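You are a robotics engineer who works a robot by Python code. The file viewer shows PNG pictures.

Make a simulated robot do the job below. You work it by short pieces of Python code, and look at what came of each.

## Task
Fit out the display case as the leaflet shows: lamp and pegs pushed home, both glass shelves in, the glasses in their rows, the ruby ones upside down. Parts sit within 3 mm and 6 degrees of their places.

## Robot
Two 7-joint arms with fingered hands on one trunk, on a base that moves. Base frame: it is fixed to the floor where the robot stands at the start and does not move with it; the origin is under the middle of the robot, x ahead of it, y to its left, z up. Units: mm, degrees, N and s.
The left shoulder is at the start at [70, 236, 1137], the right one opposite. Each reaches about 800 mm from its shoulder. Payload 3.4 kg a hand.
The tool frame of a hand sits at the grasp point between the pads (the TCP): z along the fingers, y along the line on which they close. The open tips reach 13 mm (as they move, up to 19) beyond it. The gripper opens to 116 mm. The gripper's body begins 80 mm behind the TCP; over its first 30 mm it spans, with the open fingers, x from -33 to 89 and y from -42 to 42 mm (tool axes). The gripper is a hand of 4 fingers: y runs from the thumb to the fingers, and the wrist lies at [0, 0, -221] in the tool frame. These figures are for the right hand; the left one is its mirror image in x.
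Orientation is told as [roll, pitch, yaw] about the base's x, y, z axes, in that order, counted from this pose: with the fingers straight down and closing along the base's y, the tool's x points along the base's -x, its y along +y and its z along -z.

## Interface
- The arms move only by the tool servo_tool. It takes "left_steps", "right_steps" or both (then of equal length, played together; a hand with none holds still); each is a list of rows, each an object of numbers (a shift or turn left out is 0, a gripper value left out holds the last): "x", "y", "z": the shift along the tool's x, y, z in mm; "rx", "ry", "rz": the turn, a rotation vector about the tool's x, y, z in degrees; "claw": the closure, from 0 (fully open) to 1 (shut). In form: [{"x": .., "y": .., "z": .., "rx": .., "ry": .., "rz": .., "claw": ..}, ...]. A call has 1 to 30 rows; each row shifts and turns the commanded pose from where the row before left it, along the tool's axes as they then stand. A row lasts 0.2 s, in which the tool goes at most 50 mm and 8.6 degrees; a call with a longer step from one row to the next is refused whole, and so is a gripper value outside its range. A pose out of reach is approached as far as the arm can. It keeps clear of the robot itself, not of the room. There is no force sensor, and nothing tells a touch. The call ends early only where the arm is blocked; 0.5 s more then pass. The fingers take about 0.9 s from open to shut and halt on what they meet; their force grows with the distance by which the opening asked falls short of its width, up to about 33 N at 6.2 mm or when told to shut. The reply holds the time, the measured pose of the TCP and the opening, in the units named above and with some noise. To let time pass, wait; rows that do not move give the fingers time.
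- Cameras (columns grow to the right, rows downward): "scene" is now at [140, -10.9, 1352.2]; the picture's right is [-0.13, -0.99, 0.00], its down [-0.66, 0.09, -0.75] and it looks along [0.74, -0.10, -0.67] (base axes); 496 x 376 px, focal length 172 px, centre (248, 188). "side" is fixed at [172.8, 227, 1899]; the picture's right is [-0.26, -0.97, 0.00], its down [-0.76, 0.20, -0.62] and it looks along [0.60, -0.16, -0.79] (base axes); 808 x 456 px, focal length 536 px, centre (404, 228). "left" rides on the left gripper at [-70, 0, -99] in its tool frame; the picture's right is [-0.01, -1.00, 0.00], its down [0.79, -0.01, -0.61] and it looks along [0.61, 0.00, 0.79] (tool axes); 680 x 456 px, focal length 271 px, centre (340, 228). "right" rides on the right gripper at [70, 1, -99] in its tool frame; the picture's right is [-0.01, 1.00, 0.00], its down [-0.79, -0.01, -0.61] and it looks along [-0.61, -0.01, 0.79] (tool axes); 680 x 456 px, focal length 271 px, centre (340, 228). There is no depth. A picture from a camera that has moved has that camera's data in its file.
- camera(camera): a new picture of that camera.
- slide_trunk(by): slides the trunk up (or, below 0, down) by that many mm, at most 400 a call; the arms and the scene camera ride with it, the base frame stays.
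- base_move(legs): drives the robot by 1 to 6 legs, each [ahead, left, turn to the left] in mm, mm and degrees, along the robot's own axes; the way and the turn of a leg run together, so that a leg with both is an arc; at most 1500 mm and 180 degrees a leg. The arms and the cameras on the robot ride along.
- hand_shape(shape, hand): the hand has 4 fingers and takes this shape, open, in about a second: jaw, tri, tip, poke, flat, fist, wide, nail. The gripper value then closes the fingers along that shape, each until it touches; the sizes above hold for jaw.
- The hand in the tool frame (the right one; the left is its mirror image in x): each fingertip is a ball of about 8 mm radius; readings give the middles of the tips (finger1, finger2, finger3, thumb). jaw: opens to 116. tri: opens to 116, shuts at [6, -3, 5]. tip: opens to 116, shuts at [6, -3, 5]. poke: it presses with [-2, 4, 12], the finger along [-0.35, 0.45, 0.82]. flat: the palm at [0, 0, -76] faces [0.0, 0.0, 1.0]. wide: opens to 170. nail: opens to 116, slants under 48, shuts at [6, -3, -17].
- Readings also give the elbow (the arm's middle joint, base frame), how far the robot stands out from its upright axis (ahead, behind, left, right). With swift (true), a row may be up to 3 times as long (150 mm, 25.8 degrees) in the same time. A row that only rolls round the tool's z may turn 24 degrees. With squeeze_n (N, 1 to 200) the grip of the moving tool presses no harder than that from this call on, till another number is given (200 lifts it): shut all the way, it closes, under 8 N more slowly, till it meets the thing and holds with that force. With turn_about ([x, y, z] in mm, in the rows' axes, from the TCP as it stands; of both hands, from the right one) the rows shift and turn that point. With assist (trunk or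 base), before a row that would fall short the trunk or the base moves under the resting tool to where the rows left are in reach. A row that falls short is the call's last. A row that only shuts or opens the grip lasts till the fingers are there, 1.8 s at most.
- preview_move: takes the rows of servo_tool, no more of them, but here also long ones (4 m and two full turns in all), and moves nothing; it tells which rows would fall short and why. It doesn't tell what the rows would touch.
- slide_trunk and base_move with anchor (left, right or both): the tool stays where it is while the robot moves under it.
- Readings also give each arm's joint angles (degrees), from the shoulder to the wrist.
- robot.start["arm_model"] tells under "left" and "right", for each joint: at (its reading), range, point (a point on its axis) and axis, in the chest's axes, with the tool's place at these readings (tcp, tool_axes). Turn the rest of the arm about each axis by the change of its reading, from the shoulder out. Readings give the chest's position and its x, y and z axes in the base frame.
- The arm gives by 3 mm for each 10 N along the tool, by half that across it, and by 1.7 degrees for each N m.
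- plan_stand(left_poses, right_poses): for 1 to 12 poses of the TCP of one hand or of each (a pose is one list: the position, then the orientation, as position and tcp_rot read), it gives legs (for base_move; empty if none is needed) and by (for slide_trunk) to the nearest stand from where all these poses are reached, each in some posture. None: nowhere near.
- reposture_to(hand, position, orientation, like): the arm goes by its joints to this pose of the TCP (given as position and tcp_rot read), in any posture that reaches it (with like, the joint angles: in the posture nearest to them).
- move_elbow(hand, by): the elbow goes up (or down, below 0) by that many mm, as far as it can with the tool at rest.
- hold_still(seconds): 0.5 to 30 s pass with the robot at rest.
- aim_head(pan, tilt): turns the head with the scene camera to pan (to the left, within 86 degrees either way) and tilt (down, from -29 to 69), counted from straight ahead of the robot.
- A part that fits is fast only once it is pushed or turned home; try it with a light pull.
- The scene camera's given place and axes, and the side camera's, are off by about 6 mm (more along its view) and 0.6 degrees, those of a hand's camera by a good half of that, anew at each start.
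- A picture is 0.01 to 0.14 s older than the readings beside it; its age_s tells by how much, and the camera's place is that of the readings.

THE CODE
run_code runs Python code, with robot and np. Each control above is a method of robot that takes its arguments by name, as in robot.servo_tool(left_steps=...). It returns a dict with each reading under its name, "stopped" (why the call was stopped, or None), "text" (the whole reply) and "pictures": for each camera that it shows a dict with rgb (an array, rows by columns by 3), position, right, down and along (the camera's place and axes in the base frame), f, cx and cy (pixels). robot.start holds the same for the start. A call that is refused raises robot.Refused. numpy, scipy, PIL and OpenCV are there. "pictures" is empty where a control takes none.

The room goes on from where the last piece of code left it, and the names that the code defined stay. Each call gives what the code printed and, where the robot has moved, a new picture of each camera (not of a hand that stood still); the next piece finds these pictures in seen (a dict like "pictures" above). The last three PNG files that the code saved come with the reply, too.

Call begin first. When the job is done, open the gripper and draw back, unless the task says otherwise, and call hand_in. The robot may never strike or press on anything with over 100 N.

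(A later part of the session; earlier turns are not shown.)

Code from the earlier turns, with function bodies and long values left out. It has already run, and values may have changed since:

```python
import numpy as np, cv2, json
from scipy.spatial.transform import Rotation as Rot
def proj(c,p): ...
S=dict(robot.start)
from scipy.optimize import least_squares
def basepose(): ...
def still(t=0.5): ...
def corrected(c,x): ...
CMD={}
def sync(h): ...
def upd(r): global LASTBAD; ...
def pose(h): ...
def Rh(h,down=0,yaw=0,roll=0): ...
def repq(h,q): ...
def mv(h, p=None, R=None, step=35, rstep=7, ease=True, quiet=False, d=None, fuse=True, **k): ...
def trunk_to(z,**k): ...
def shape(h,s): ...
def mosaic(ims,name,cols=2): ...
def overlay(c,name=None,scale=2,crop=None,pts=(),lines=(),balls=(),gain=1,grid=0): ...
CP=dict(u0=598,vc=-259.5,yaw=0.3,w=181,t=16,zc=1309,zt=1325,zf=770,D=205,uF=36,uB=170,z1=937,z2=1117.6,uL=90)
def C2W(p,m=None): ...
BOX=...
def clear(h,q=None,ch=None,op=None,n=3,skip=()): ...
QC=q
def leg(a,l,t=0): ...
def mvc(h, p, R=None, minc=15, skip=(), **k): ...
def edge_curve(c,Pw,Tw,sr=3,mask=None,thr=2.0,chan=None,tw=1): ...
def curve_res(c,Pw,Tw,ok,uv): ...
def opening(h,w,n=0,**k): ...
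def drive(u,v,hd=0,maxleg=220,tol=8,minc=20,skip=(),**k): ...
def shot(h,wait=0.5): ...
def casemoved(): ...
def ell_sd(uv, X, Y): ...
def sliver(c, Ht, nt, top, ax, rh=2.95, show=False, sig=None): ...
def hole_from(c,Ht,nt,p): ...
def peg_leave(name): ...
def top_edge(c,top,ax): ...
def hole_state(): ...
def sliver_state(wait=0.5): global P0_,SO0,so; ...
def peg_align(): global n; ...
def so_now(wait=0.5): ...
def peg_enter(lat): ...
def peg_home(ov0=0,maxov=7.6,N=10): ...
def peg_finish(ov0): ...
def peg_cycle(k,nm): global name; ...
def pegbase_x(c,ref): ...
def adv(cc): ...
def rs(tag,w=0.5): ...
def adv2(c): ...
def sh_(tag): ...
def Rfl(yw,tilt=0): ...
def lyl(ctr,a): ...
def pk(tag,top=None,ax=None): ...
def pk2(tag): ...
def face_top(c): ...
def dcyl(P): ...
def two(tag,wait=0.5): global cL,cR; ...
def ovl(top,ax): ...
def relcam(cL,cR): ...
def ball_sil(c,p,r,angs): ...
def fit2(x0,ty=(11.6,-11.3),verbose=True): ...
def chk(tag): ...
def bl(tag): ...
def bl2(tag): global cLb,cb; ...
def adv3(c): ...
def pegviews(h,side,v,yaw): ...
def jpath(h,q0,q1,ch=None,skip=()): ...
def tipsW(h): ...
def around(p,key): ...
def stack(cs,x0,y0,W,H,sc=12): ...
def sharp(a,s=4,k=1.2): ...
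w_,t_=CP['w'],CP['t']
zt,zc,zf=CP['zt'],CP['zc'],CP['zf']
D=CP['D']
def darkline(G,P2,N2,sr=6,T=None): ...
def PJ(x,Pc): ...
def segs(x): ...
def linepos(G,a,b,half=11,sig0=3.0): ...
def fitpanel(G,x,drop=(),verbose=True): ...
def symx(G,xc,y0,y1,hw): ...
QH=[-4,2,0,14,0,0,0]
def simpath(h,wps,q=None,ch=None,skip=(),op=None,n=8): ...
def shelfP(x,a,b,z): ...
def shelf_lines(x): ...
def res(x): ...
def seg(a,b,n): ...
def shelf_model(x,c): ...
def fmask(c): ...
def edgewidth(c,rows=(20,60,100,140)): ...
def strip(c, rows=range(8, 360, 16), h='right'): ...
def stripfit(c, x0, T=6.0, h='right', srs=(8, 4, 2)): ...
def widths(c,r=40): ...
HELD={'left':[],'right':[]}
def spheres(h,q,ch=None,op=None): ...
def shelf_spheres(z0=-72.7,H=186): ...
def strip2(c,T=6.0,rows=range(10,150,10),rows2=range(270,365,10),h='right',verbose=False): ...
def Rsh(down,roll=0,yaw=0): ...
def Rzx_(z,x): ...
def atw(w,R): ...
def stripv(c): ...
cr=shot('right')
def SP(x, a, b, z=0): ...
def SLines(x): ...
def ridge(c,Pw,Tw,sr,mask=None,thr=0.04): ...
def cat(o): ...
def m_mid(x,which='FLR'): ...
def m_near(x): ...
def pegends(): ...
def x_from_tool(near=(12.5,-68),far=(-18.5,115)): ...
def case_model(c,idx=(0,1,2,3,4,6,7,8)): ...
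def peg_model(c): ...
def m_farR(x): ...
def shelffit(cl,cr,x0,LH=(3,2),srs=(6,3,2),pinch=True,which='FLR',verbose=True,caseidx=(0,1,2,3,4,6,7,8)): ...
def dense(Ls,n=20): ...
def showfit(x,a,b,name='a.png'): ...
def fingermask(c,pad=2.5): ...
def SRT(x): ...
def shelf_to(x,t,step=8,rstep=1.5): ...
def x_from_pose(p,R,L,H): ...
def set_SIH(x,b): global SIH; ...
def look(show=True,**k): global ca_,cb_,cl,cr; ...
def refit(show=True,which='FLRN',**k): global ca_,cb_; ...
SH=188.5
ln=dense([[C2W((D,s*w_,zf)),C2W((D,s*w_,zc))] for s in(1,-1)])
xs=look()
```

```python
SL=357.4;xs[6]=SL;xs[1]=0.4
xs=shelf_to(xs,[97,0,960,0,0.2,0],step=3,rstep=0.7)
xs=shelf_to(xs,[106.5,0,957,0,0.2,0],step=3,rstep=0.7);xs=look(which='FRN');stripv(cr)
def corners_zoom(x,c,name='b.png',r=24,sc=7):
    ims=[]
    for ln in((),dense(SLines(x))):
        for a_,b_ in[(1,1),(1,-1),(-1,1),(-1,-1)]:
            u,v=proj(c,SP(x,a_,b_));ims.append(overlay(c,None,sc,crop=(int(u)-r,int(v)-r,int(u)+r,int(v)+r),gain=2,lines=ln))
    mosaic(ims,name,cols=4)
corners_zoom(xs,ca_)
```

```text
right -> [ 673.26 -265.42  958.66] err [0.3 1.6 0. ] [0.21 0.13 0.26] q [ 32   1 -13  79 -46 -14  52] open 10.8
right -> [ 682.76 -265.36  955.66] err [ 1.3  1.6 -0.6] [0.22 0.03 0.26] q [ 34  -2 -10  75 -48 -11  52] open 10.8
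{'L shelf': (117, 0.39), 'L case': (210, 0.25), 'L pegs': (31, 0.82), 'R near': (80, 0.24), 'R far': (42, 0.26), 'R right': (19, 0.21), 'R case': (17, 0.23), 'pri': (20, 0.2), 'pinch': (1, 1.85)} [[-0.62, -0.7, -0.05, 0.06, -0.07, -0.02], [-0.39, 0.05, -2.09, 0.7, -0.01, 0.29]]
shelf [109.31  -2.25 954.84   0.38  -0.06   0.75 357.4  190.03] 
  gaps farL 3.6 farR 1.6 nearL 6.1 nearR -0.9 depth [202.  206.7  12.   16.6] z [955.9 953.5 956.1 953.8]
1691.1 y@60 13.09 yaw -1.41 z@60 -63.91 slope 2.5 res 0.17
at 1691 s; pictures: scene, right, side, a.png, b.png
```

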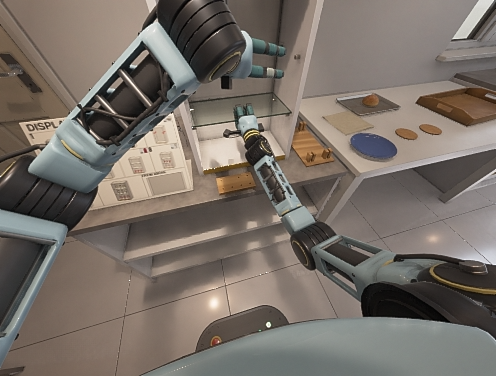

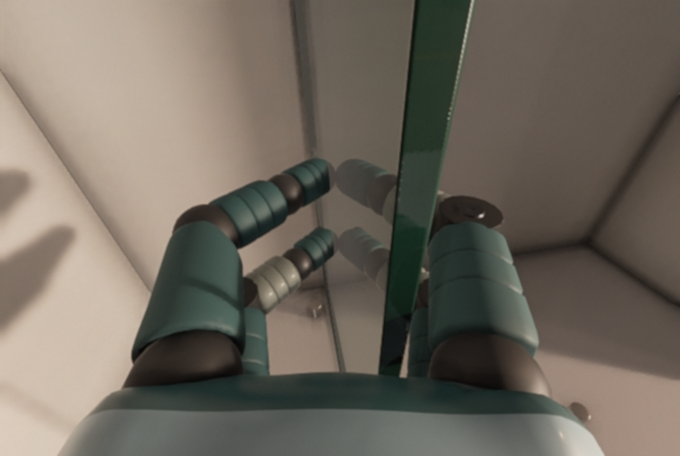

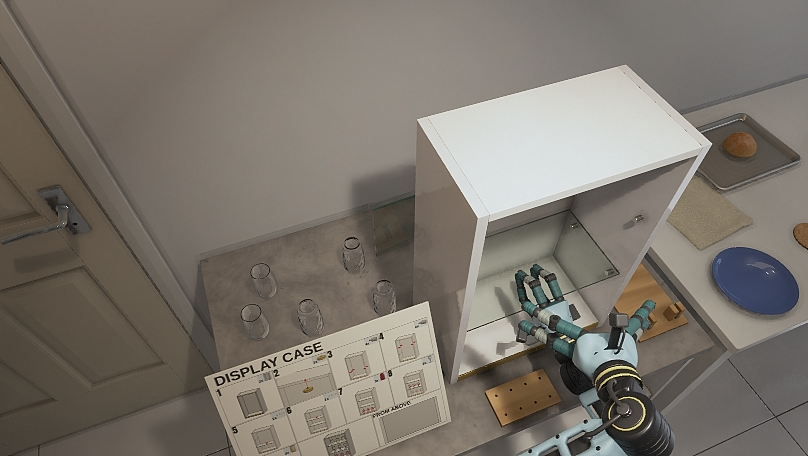

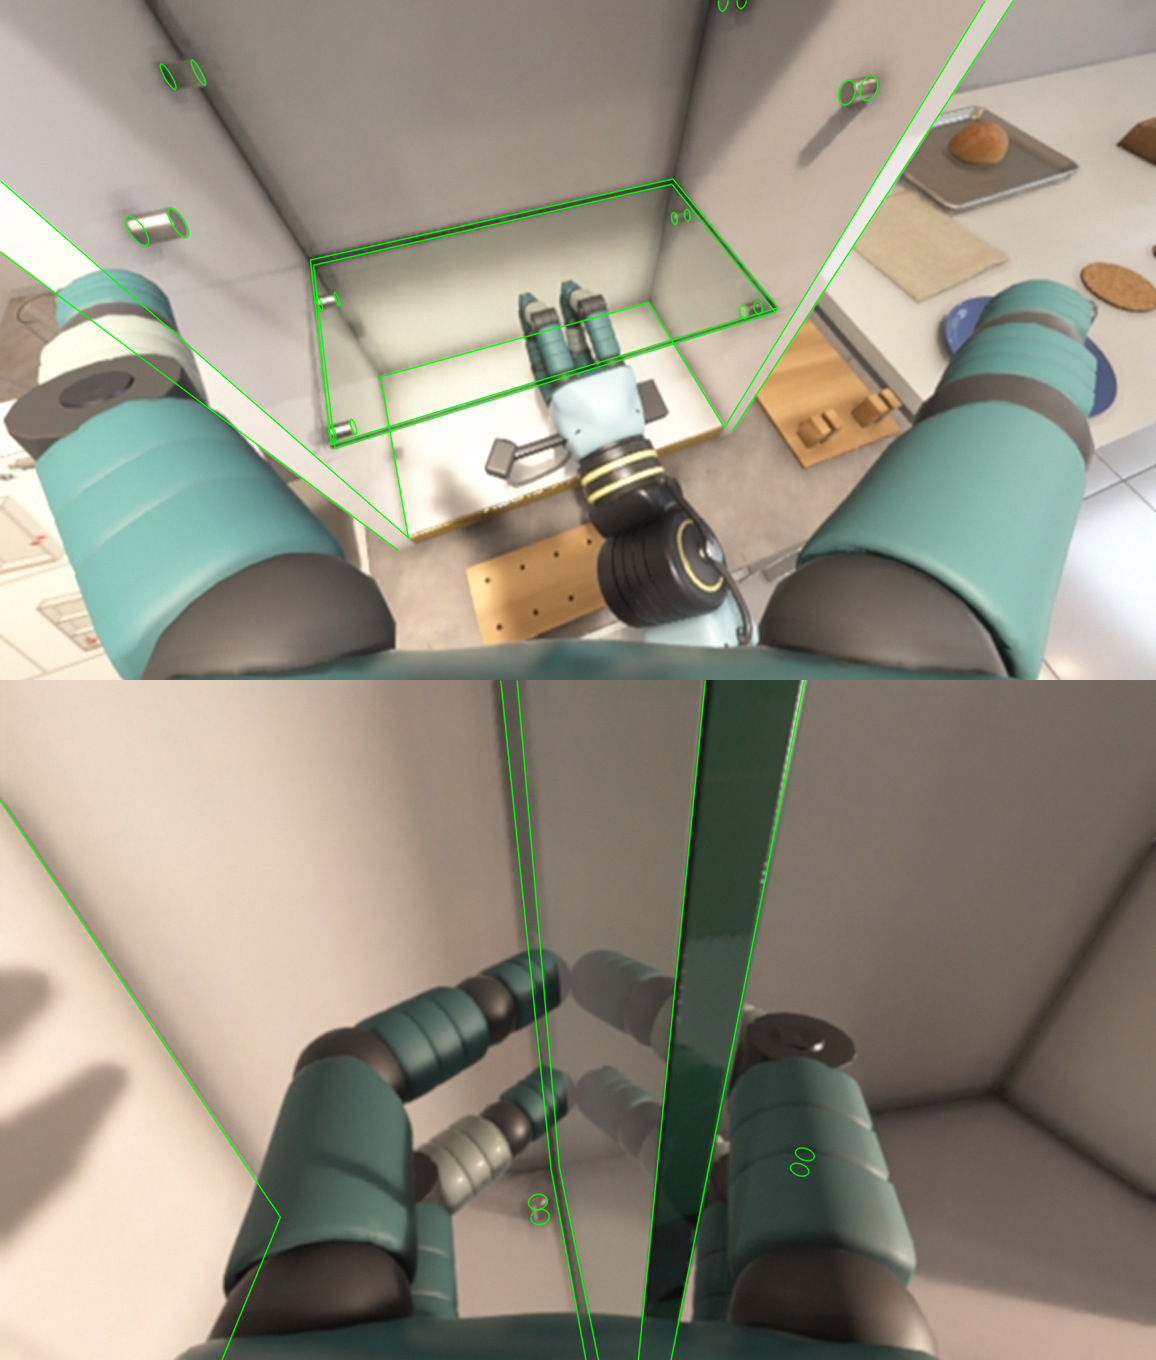

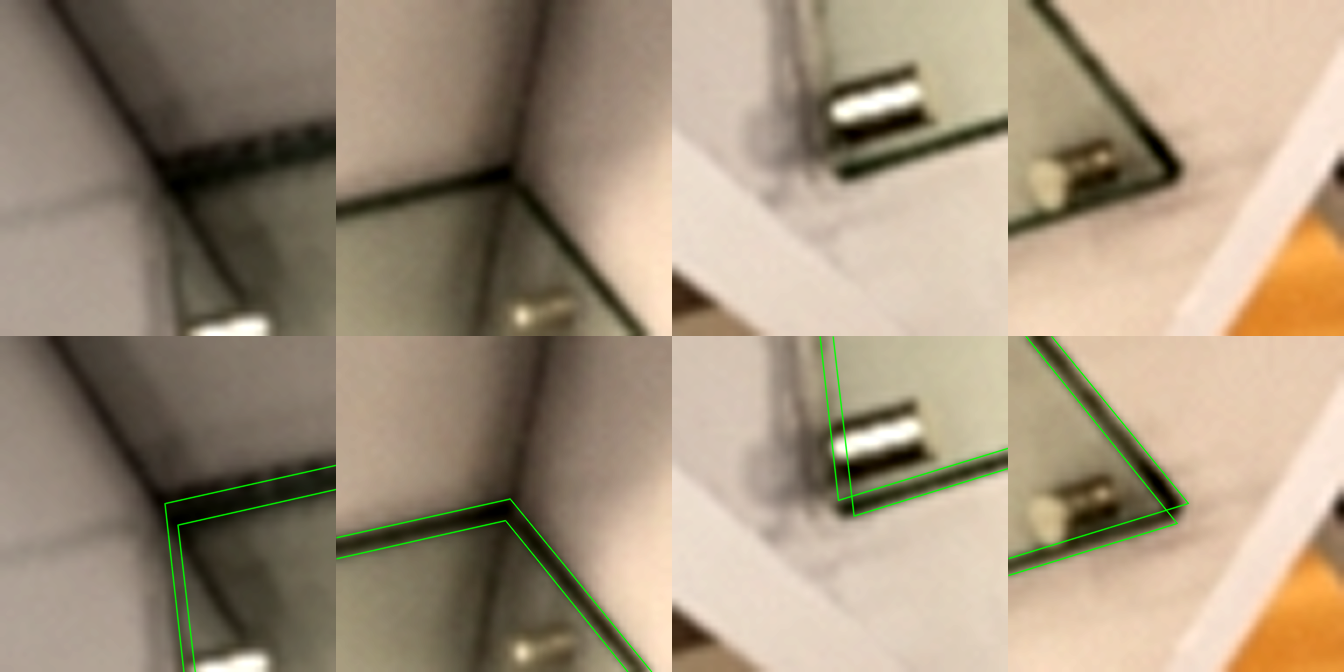

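```python
xs[:6]=[108.3,-1.5,956,0.3,0,0.5]
xs=shelf_to(xs,[108.0,0,953,0,0,0],step=2,rstep=0.3)
def edge_rows(c,x):
    o=[]
    for a_,b_ in[(1,0.7),(1,-0.7),(-1,0.7),(-1,-0.7)]:
        P,T=seg(SP(x,a_,b_-0.1),SP(x,a_,b_+0.1),12);ok,uv=ridge(c,P,T,4);r=curve_res(c,P,T,ok,uv);o.append(np.median(r) if len(r) else np.nan)
    return np.round(o,2)
xr=np.array([109,0,950,0,0,0,SL,SH]);cfix=ca_
def relook():
    c=shot('left');d=dict(cfix);d['rgb']=c['rgb'];d.pop('_l',None);d.pop('_g',None);return d
for i in range(5):
    print(CMD['right'][0].round(1),edge_rows(relook(),xr),strip2(shot('right',0)))
    mv('right',d=[0,0,-2],step=2,quiet=True)
print(CMD['right'][0].round(1),edge_rows(relook(),xr),strip2(shot('right',0)))
```

```text
right -> [ 682.41 -263.66  952.68] err [ 2.4  1.7 -1.1] [0.51 0.23 0.16] q [ 34  -3  -9  74 -50 -11  52] open 10.7
[ 682.4 -263.7  952.7] [1.81 1.25 0.13 0.87] y@60 13.10 yaw -1.34 z@60 -64.12 slope 2.6 res 0.20
[ 682.4 -263.7  950.7] [ 0.75  0.37 -1.12 -0.13] y@60 13.11 yaw -1.43 z@60 -64.04 slope 2.1 res 0.15
[ 682.4 -263.7  948.7] [-0.5  -0.88 -1.87 -0.88] y@60 13.24 yaw -1.23 z@60 -63.84 slope 3.0 res 0.15
[ 682.4 -263.7  946.7] [-0.62 -1.   -2.   -1.06] y@60 13.28 yaw -1.41 z@60 -63.96 slope 2.4 res 0.17
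[ 682.4 -263.7  944.7] [-0.75 -1.12 -1.87 -1.  ] y@60 14.01 yaw -0.62 z@60 -63.67 slope 5.1 res 0.39
[ 682.4 -263.7  942.7] [-0.69 -1.12 -1.75 -0.88] y@60 14.24 yaw -0.61 z@60 -63.74 slope 5.1 res 0.33
at 1699 s; pictures: scene, right, side
```

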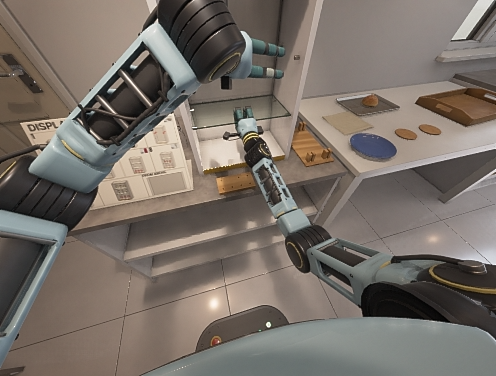

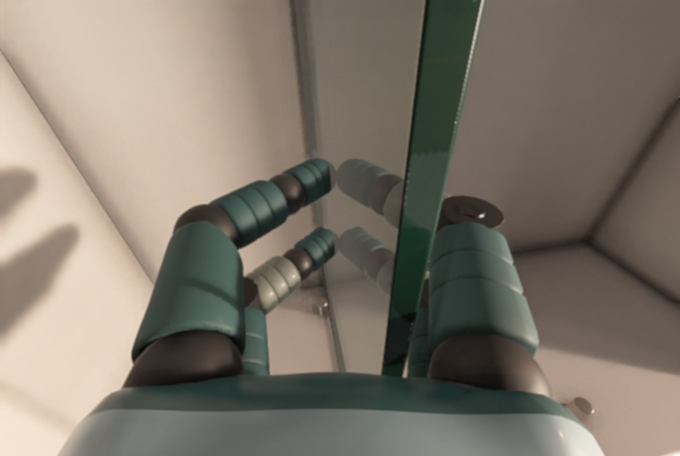

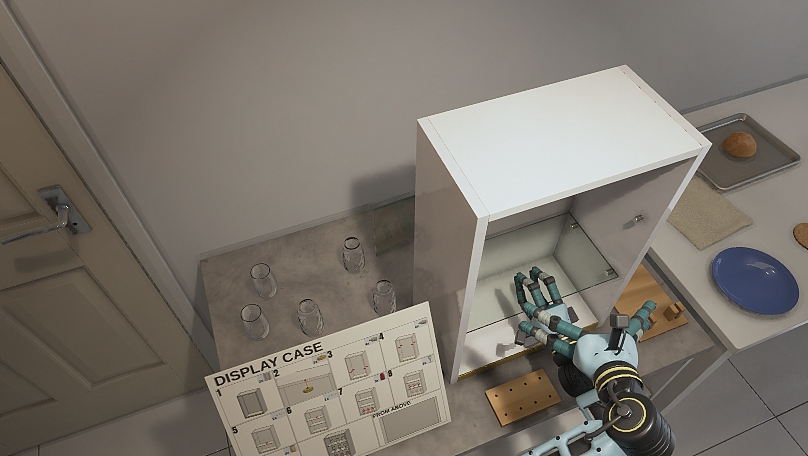

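```python
mv('right',d=[0,0,4],step=2)
def restfit(c,z,x0=(109,0,0),which='FRN',L=None,H=None,verbose=True):
    m=fingermask(c,4);y=np.r_[x0,SH,np.zeros(6)]
    X=lambda y:np.array([y[0],y[1],z,0,0,y[2],L or SL,y[3]])
    for sr in(4,3,2):
        a=corrected(c,y[4:]);it=[(lambda x:m_mid(x,which),ridge(a,*m_mid(X(y),which),sr,m),0.3)]
        cm=case_model(a);it.append((lambda x,cm=cm:cm,edge_curve(a,*cm,sr=min(sr,3),mask=m,thr=4),0.6))
        pm=peg_model(a)
        if len(pm[0]):it.append((lambda x,pm=pm:pm,edge_curve(a,*pm,sr=2,mask=m,thr=8,tw=0),0.5))
        s=least_squares(lambda y:np.concatenate([curve_res(corrected(c,y[4:]),*f(X(y)),*E)/sg for f,E,sg in it]+[y[4:]/[1,1,1,.12,.12,.12]*2,[(y[3]-SH)/2]]),y,loss='cauchy',x_scale='jac');y=s.x
    x=X(y);print('rest fit: near %.1f far %.1f lateral %.1f yaw %.2f H %.1f'%(x[0]-x[7]/2,x[0]+x[7]/2,x[1],x[5],x[7]),y[4:].round(2))
    return x,corrected(c,y[4:])
Z1,Z2=CP['z1']+5.8+3,CP['z2']+5.8+3
xs,a=restfit(shot('left'),Z1);corners_zoom(xs,a)
```

```text
right -> [ 682.41 -263.66  946.68] err [0.6 1.4 1.2] [0.32 0.13 0.06] q [ 33  -4  -7  74 -52  -9  52] open 10.7
rest fit: near 14.0 far 204.1 lateral -1.0 yaw 0.14 H 190.0 [ 0.08 -0.49  0.05  0.11 -0.02 -0.02]
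at 1700 s; pictures: scene, side, b.png
```

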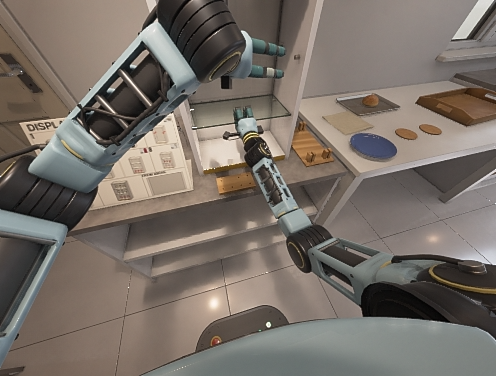

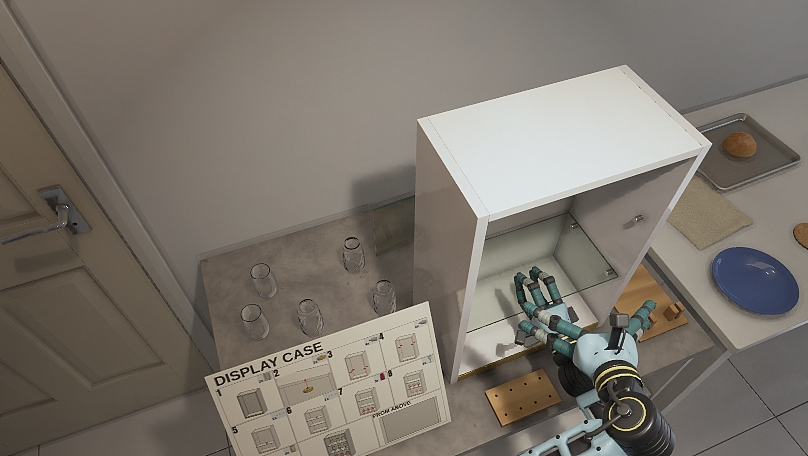

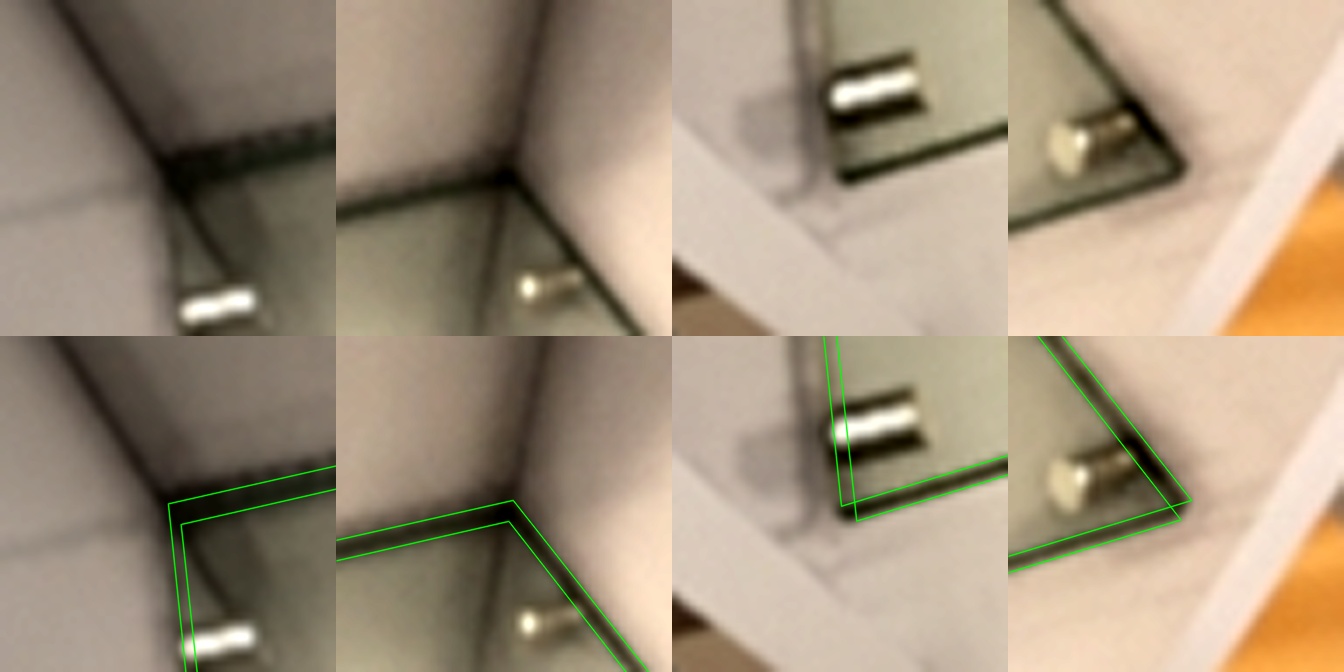

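```python
cfix=a;xr=xs.copy()
def near_shift(c,x):
    o=[]
    for b_ in(0.65,-0.65):
        P,T=seg(SP(x,-1,b_-0.2),SP(x,-1,b_+0.2),40);ok,uv=ridge(c,P,T,5);r=curve_res(c,P,T,ok,uv).mean()
        P2=P+(SP(x,0,0)-SP(x,-1,0))/(x[7]/2);r2=curve_res(c,P2,T,ok,uv).mean();o.append(r/(r-r2))
    return np.round(o,2)
mv('right',d=[0,0.4,1.5],step=2,quiet=True)
for i in range(6):
    print(CMD['right'][0].round(1),near_shift(relook(),xr))
    mv('right',d=[1,0,0],step=2,quiet=True)
print(CMD['right'][0].round(1),near_shift(relook(),xr))
```

```text
[ 682.4 -263.3  948.2] [0.5  0.71]
[ 683.4 -263.3  948.2] [0.63 0.87]
[ 684.4 -263.3  948.2] [2.57 2.36]
[ 685.4 -263.3  948.2] [2.72 2.48]
[ 686.4 -263.3  948.2] [3.91 3.53]
[ 687.4 -263.3  948.2] [4.53 4.52]
[ 688.4 -263.3  948.2] [4.46 4.47]
at 1707 s; pictures: scene, right, side
```

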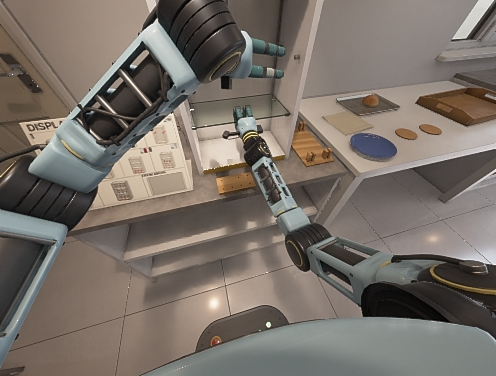

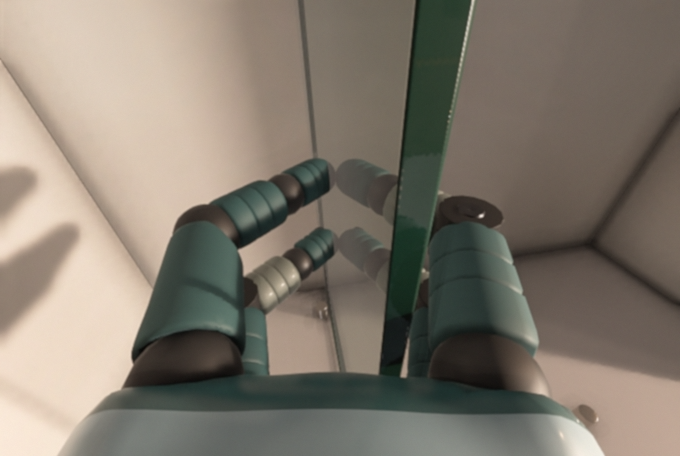

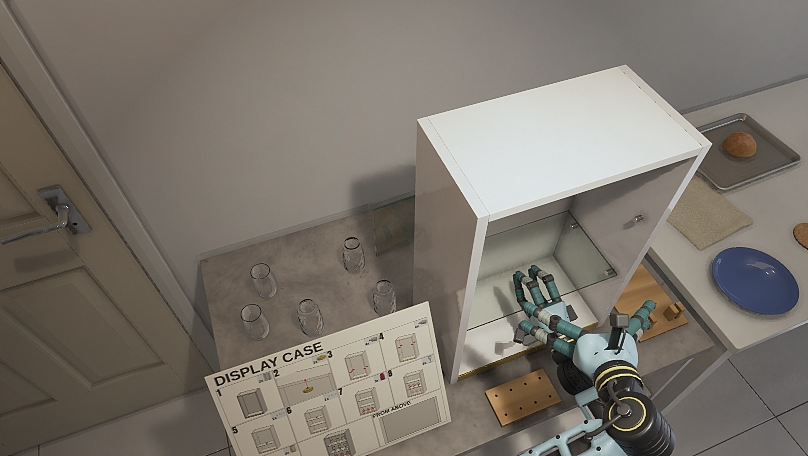

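```python
mv('right',d=[1.5,0,0],step=2,quiet=True);t_=near_shift(relook(),xr);print(CMD['right'][0].round(1),t_,casemoved())
touch=t_.mean()
mv('right',d=[-3.5,0,-1],step=2,quiet=True)
for i in range(5):
    n_=near_shift(relook(),xr);print(CMD['right'][0].round(1),n_)
    g=touch-n_.mean()
    if g>1.0:break
    mv('right',d=[-0.8,0,0],step=2,quiet=True)
```

```text
[ 689.9 -263.3  948.2] [4.67 4.65] [[0.0, 0.0], [0.0, 0.0], [0.0, 0.0], [0.0, 0.0]]
[ 686.4 -263.3  947.2] [3.92 3.21]
at 1709 s; pictures: scene, side
```

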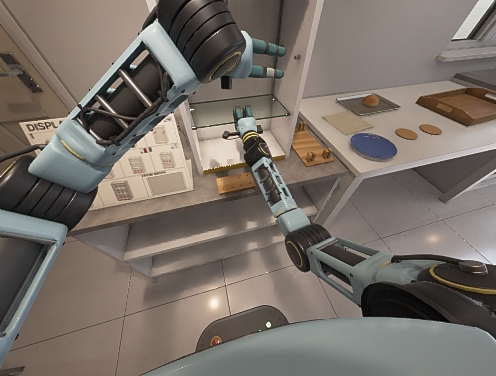

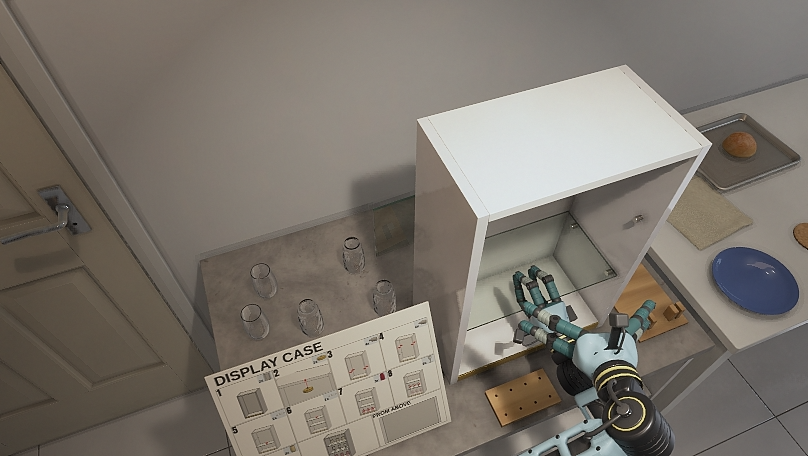

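```python
mv('right',d=[-0.9,0,0],step=2,quiet=True);print(near_shift(relook(),xr))
opening('right',22);print(near_shift(relook(),xr))
opening('right',40)
p,R=CMD['right'];mv('right',p+[0,0,0.5],Rot.from_euler('y',6,degrees=True).as_matrix()@R,step=3,rstep=1.5)
print(near_shift(relook(),xr),S['right_joint angles'],pose('right'))
```

```text
[3.14 2.31]
right opening 22.5 [[19.0, 19.2, 4.8], [-19.2, 17.9, 5.3], [-18.8, -19.2, 4.6], [18.0, -19.1, 4.0]]
[3.17 2.18]
right opening 40.1 [[18.7, 27.5, 5.8], [-19.0, 27.8, 5.3], [-18.3, -28.2, 3.8], [18.7, -28.1, 3.6]]
right -> [ 685.51 -263.26  947.68] err [ 2.2  0.9 -0.7] [-0.02 -0.18 -0.13] q [ 36   4 -18  76 -36 -21  48] open 40.2
[3.16 2.16] [36.1, 3.8, -17.6, 75.8, -36.3, -20.7, 48.1] (array([ 687.62, -262.33,  946.9 ]), array([[-0.02, -0.09,  1.  ],
       [ 1.  , -0.02,  0.02],
       [ 0.02,  1.  ,  0.09]]))
at 1716 s; pictures: scene, right, side
```

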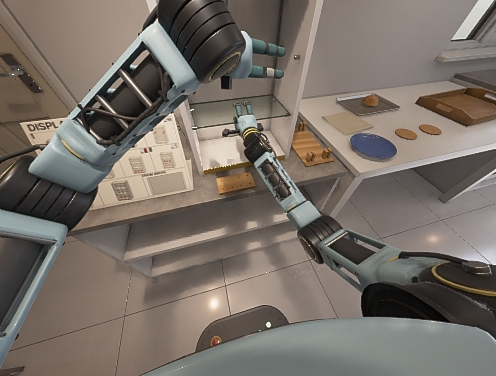

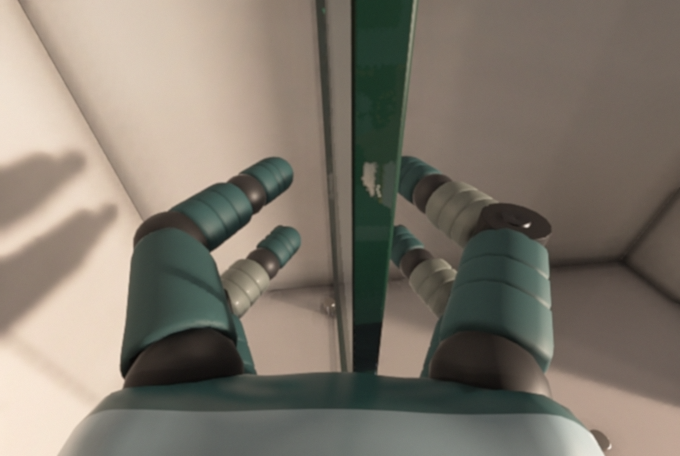

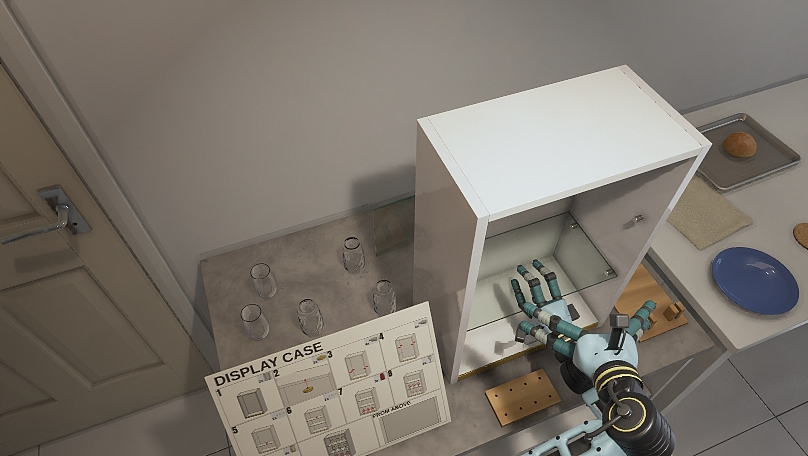

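```python
HELD['right']=[]
mv('right',d=[-60,0,0],step=10);mv('right',d=[-110,0,0],step=25)
print(near_shift(relook(),xr),casemoved())
xS1,a=restfit(shot('left'),Z1,x0=(110.5,-0.5,0));corners_zoom(xS1,a)
BOX['shelf1']=(613,804,-441,-79,944,950.5)
```

```text
right -> [ 625.51 -263.26  947.68] err [0.7 2.2 0.3] [ 0.08 -0.18 -0.13] q [ 26  10 -21  94 -33 -29  47] open 40.2
right -> [ 515.51 -263.26  947.68] err [ 0.8  1.3 -0.9] [0.07 0.02 0.08] q [  6  14 -21 121 -34 -37  44] open 40.2
[3.18 2.27] [[0.0, 0.0], [0.0, 0.0], [0.0, 0.0], [0.0, 0.0]]
rest fit: near 16.4 far 205.7 lateral -0.1 yaw -0.07 H 189.3 [-0.28 -1.23  0.22  0.1  -0.06 -0.06]
at 1721 s; pictures: scene, right, side, b.png
```

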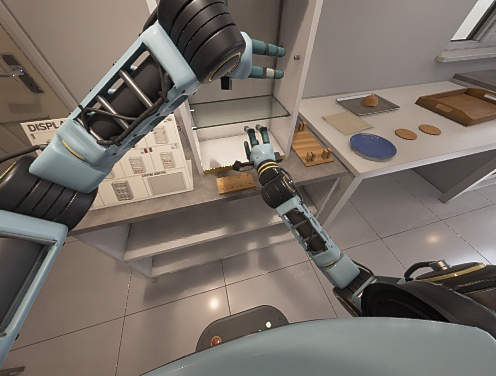

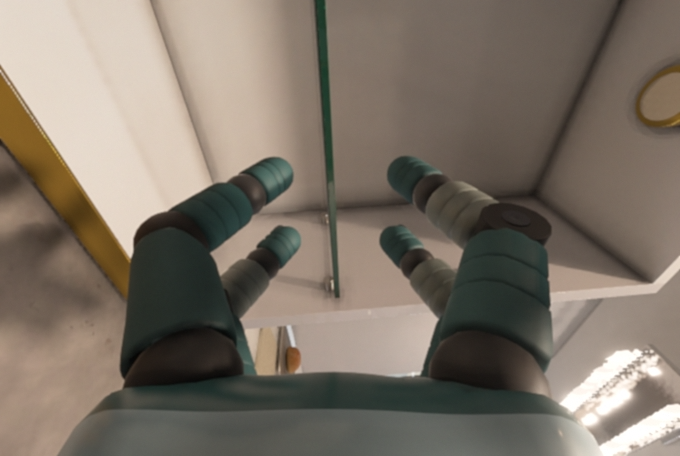

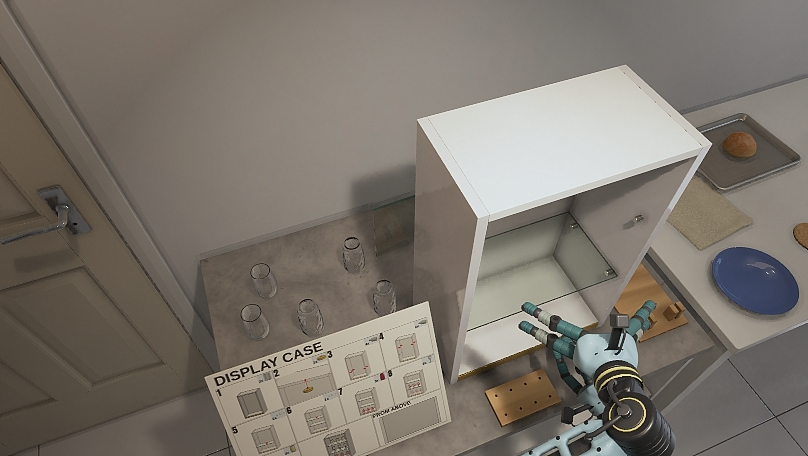

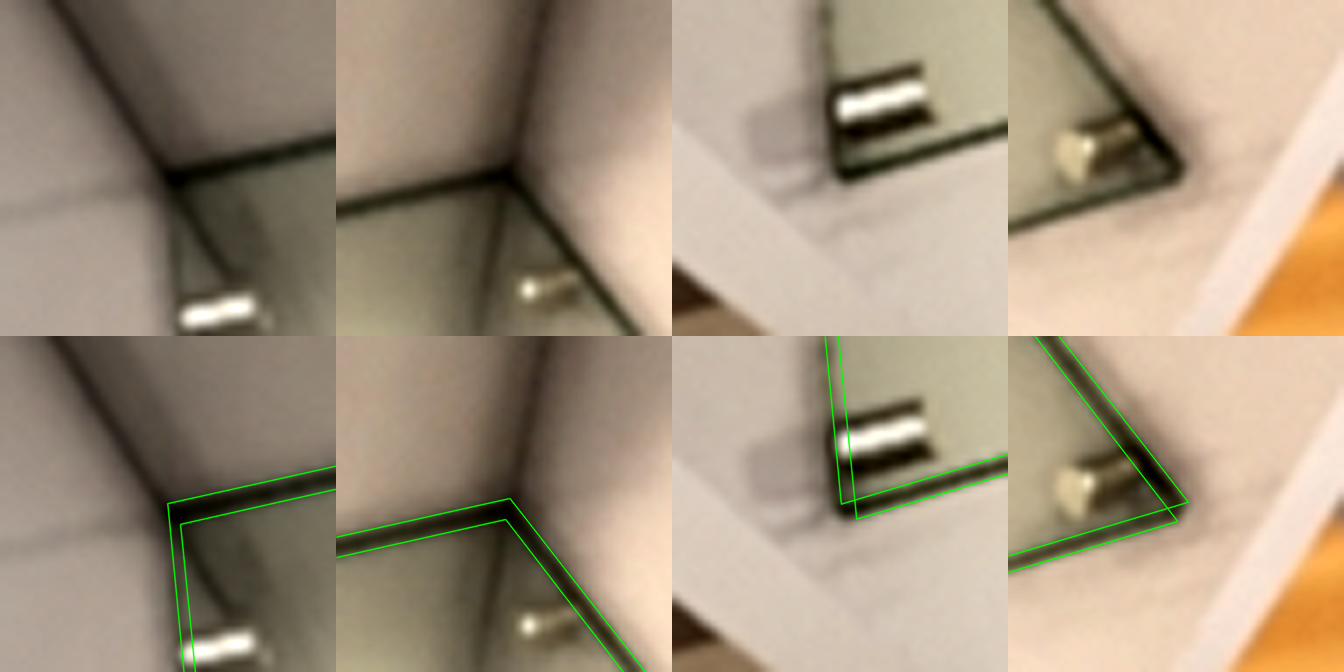

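```python
def fold():
    b=basepose()
    if b[0]>-260: drive(-280,b[1],0)
    trunk_to(1430)
    a_,b_=jpath('left',S['left_joint angles'],QH),jpath('right',S['right_joint angles'],QC);print(a_,b_)
    assert min(a_[0][0],b_[0][0])>60
    repq('left',QH);repq('right',QC);print(S['stands out'])
def to_left(u=590,v=685):
    drive(-250,668,0);drive(100,665,0);drive(300,676,0);drive(u,v,0)
shape('left','jaw')
mvc('left',[480,60,1080],Rh('left',20,-10),step=45)
mvc('right',[480,-340,960],Rh('right',15,0,-40),step=30)
print(S['right_joint angles'])
fold()
```

```text
left jaw open 115.7 [[-18.5, 66.8, 4.4], [19.0, 66.9, 4.3], [18.5, -67.4, 3.5], [-19.6, -66.6, 3.6]]
left -> [ 480.   60. 1080.] err [ 1.6 -3.1  0.1] [-0.07  0.01 -0.09] q [ 64  51 -42 130  35 -79 141] open 115.4
   clear [(121, 'tip', 'caseL'), (154, 'tip', 'pegLF2'), (156, 'tip', 'leaf8')] elbow [ 173.  334. 1000.]
right -> [ 480. -340.  960.] err [ 2.3  0.9 -1.5] [ 0.18 -0.01  0.29] q [  8   8  -1 135   2 -68  57] open 40.2
   clear [(118, 'tip', 'shelf1'), (123, 'tip', 'caseR'), (144, 'tip', 'pegRF1')] elbow [  62. -370.  796.]
[7.7, 7.5, -1.4, 135.3, 2.0, -67.7, 56.7]
base [-281.4  -98.3   -0.1] legs 1 t 1730.9 clear (130, 'tip', 'shelf1', 'right')
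chest [-277.31  -99.15 1430.3 ]
((170, 'tip', 'table'), 378) ((305, 'tip', 'caseT'), 64)
left at [-135.84  163.73  633.7 ] err [ 0.5  0.  -0.3] [0.3  0.07 0.14] q [-4.6, 1.9, 0.8, 15.3, -8.6, -0.8, 7.8]
right at [ -11.19 -670.64 1120.7 ] err [0.6 0.2 0.2] [-0.22 -0.1   0.04] q [-24.8, 4.0, 49.4, 133.0, 7.6, -79.9, 112.7]
[325.0, 263.0, 301.0, 613.0]
at 1742 s; pictures: scene, right, left, side
```

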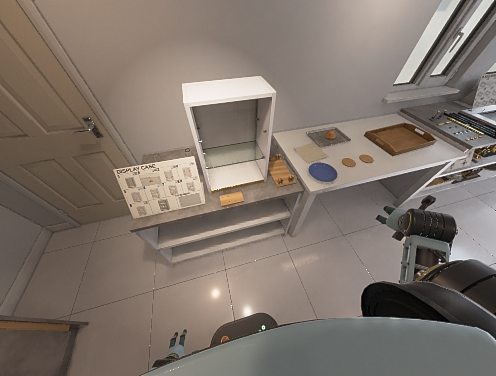

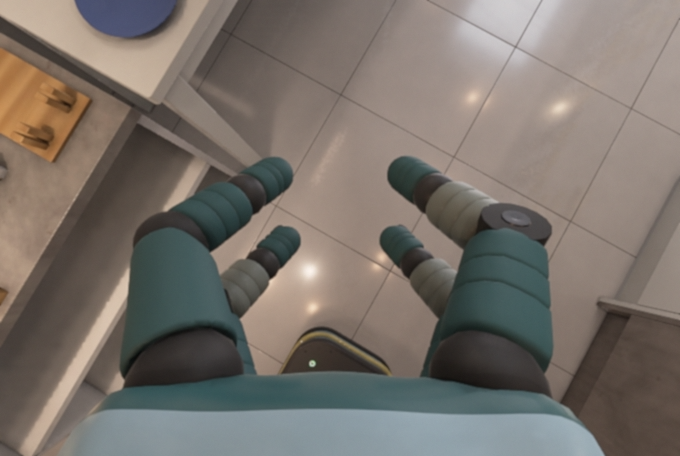

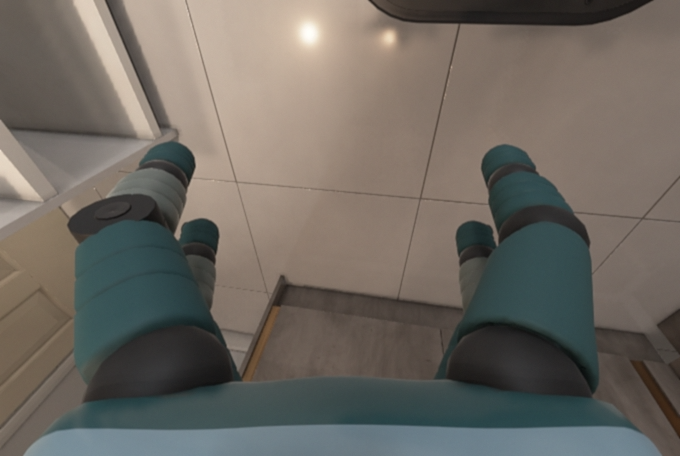

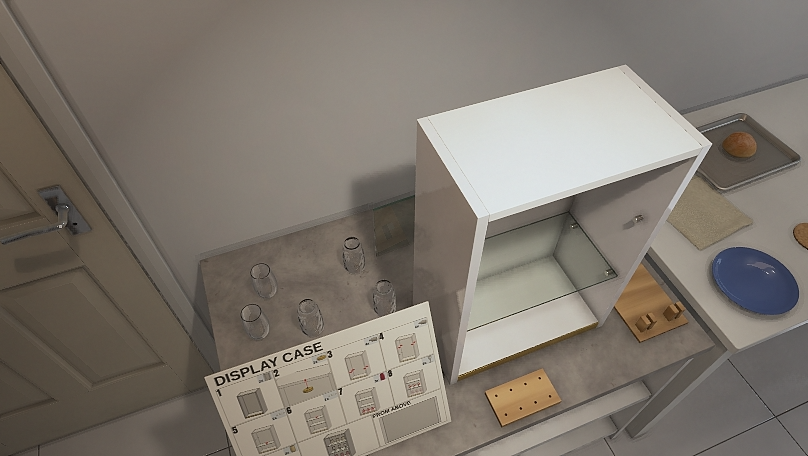

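```python
to_left(540,690)
robot.aim_head(pan=0,tilt=65)
for i in range(1):
    t0=S['t'];upd(robot.base_move(legs=[[55.,0,0]]));sync('left');sync('right');print(basepose(),round(S['t']-t0,2),LASTBAD)
```

```text
base [-247.8  670.2   -0.1] legs 4 t 1749.7 clear (25, 'box', 'cab', 'left')
base [101.  664.3   0.2] legs 2 t 1753.8 clear (22, 'box', 'cab', 'left')
base [298.6 675.9  -0.2] legs 1 t 1756.0 clear (27, 'box', 'cab', 'left')
base [539.1 691.6   0. ] legs 2 t 1759.5 clear (90, 'tip', 'leaf9', 'right')
[595.9 689.2  -0.1] 2.7 None
at 1762 s; pictures: scene, right, left, side
```

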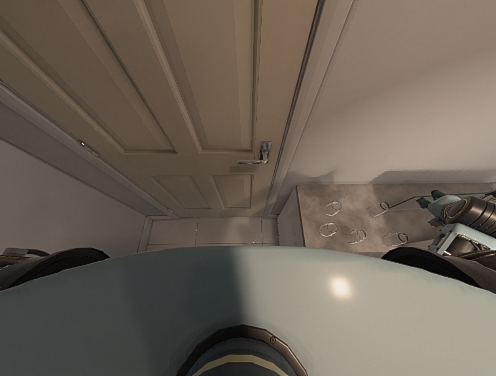

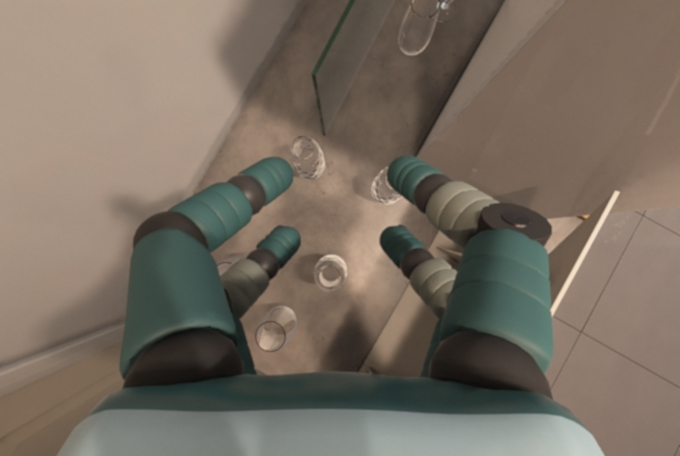

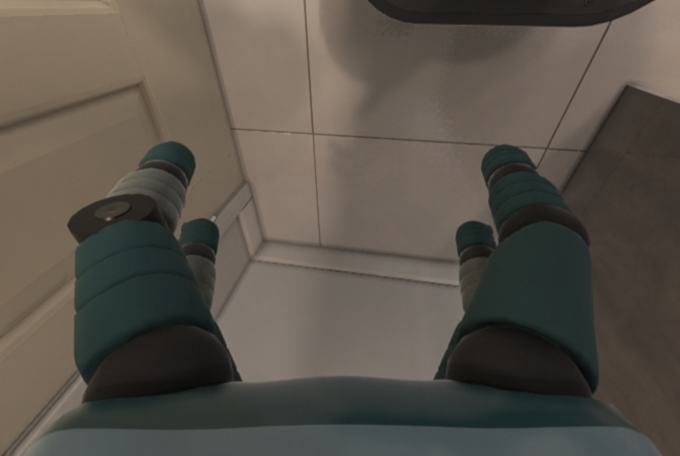

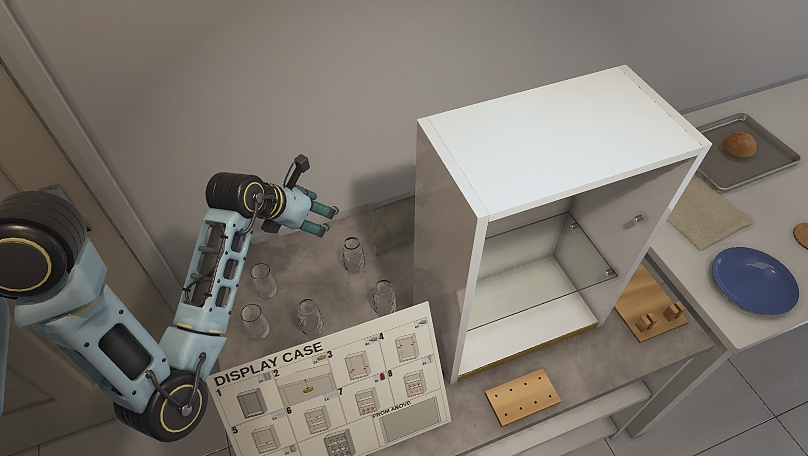

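```python
leg(-55.,0,0);leg(55.,0,0)
print(S['stands out'])
```

```text
(-55.0, 0, 0) dt 1.8 [537.1 693.2  -0.1]
(55.0, 0, 0) dt 1.5 [594.6 690.5  -0.3]
[327.0, 263.0, 302.0, 613.0]
at 1767 s; pictures: scene, side
```

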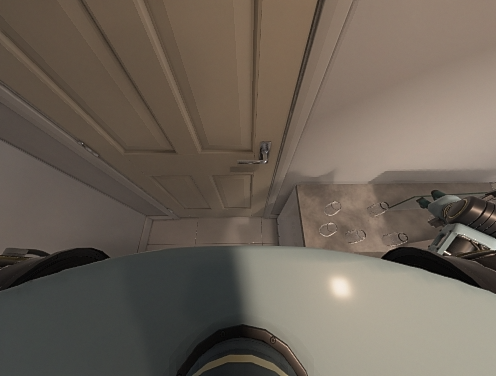

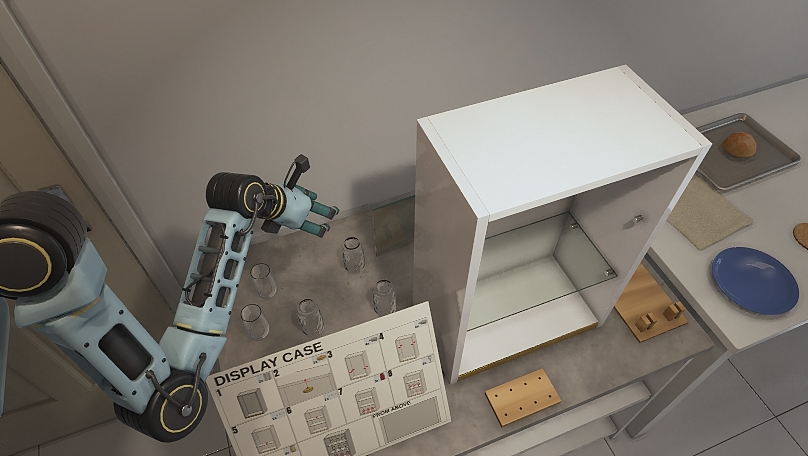

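```python
drive(595,712,0)
for i in range(3):
    still(0.5);t0=S['t'];upd(robot.base_move(legs=[[50.,0,0]]));sync('left');sync('right');dt=S['t']-t0
    print(basepose(),round(dt,2),LASTBAD,clear('right',n=1),clear('left',n=1))
    if LASTBAD or dt>2.1: print(S['text'][:400]);break
```

```text
base [594.5 711.8   0.3] legs 1 t 1768.0 clear (120, 'elbow', 'leaf9', 'right')
[648.5 708.1   0.1] 1.5 None [(106, 'elbow', 'leaf9')] [(251, 'tip', 'frame')]
[693.6 709.6   0.3] 1.5 None [(103, 'elbow', 'leaf9')] [(202, 'tip', 'frame')]
[743.9 709.8  -0.1] 1.5 None [(85, 'finger', 'wall')] [(153, 'tip', 'frame')]
at 1774 s; pictures: scene, right, left, side
```

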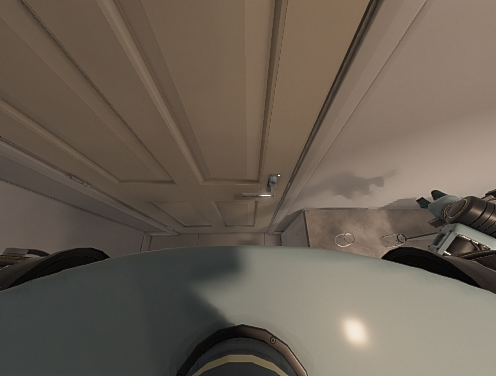

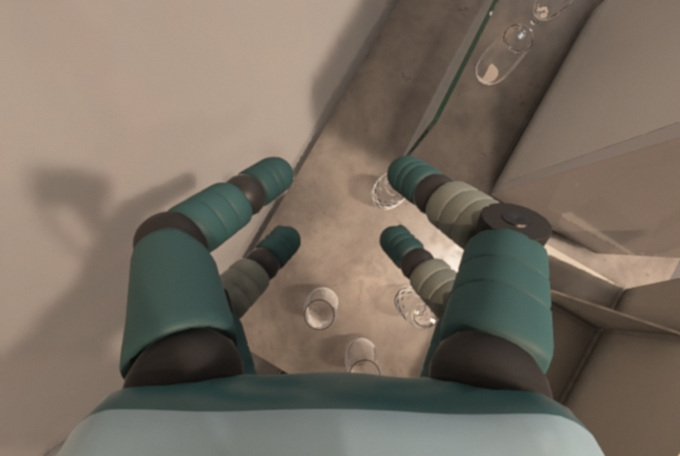

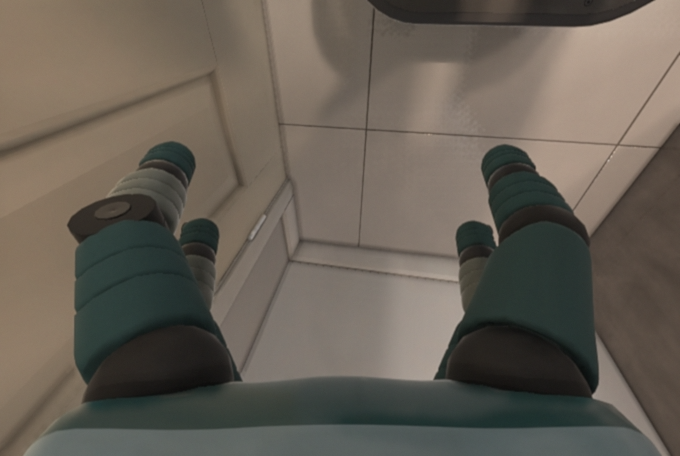

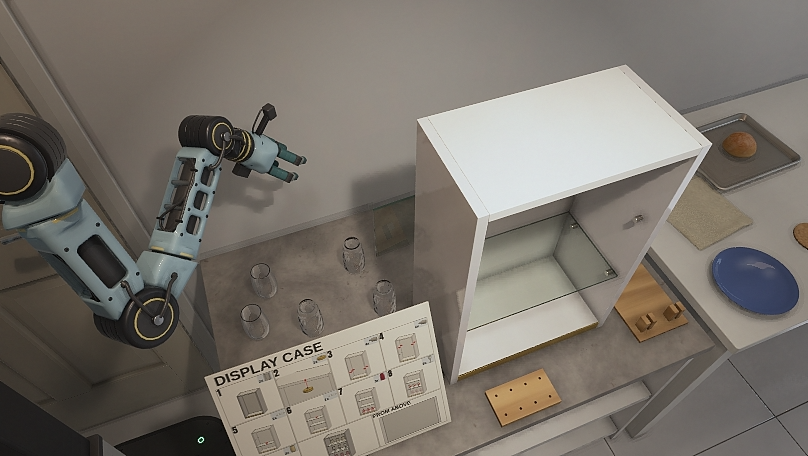

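```python
opening('right',116)
mvc('right',[930,90,1100],Rh('right',28,-84))
vB=[shot('right')]
for i in range(2):
    still(0.5);t0=S['t'];upd(robot.base_move(legs=[[42.,-2,0]],anchor='right'));sync('left');sync('right');dt=S['t']-t0
    print(basepose(),round(dt,2),LASTBAD,clear('right',n=1),clear('left',n=1))
    if LASTBAD: print(S['text'][:400]);break
mvc('right',[1040,60,1080],Rh('right',28,-92))
vB.append(shot('right'))
xB=np.array([994.5,-202,-87.3,358,188,6])
mosaic([overlay(c,None,1.6,grid=50,crop=(0,0,680,380),lines=dense(shelf_lines(xB))) for c in vB],'a.png',cols=1)
```

```text
right opening 115.6 [[18.9, 65.6, 5.8], [-18.7, 66.1, 5.1], [-18.5, -66.2, 5.0], [18.9, -65.7, 3.8]]
right -> [ 930.   90. 1100.] err [-1.8  1.6  0.1] [-0.08 -0.15  0.17] q [-27 -14  50 127 -29 -51 138] open 115.6
   clear [(132, 'tip', 'caseK'), (132, 'tip', 'caseL'), (144, 'elbow', 'leaf9')] elbow [ 709.  519. 1183.]
!! cut short : leg 1
[745.3 710.    0.1] 1.0 cut short [(132, 'tip', 'caseK')] [(152, 'tip', 'frame')]
t: 1779.8
left_position: [773.1, 1070.3, 634.4]
left_tcp_rot: [9.9, 2.0, -83.4]
left_opening: 115.4
left_shape: jaw
left_fingertips: [[-18.9, 66.9, 3.9], [19.6, 66.3, 5.5], [19.3, -65.4, 5.0], [-19.0, -65.4, 5.6]]
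left_joint angles: [-4.2, 2.3, -1.4, 14.6, -14.5, -0.5, 16.0]
left_elbow: [711.9, 1041.6, 1156.8]
right_position: [910.1, 194.9, 1098.7]
right_tcp_rot: [-0.3, 62.0, 102.4]
right_opening:
right -> [1040.   60. 1080.] err [-0.   1.8  2.1] [-0.1   0.14 -0.17] q [ -1  -4  45 104 -50 -60 146] open 115.6
   clear [(31, 'finger', 'wall'), (96, 'wrist', 'frame'), (150, 'tip', 'shB')] elbow [ 831.  474. 1155.]
at 1782 s; pictures: scene, right, side, a.png
```

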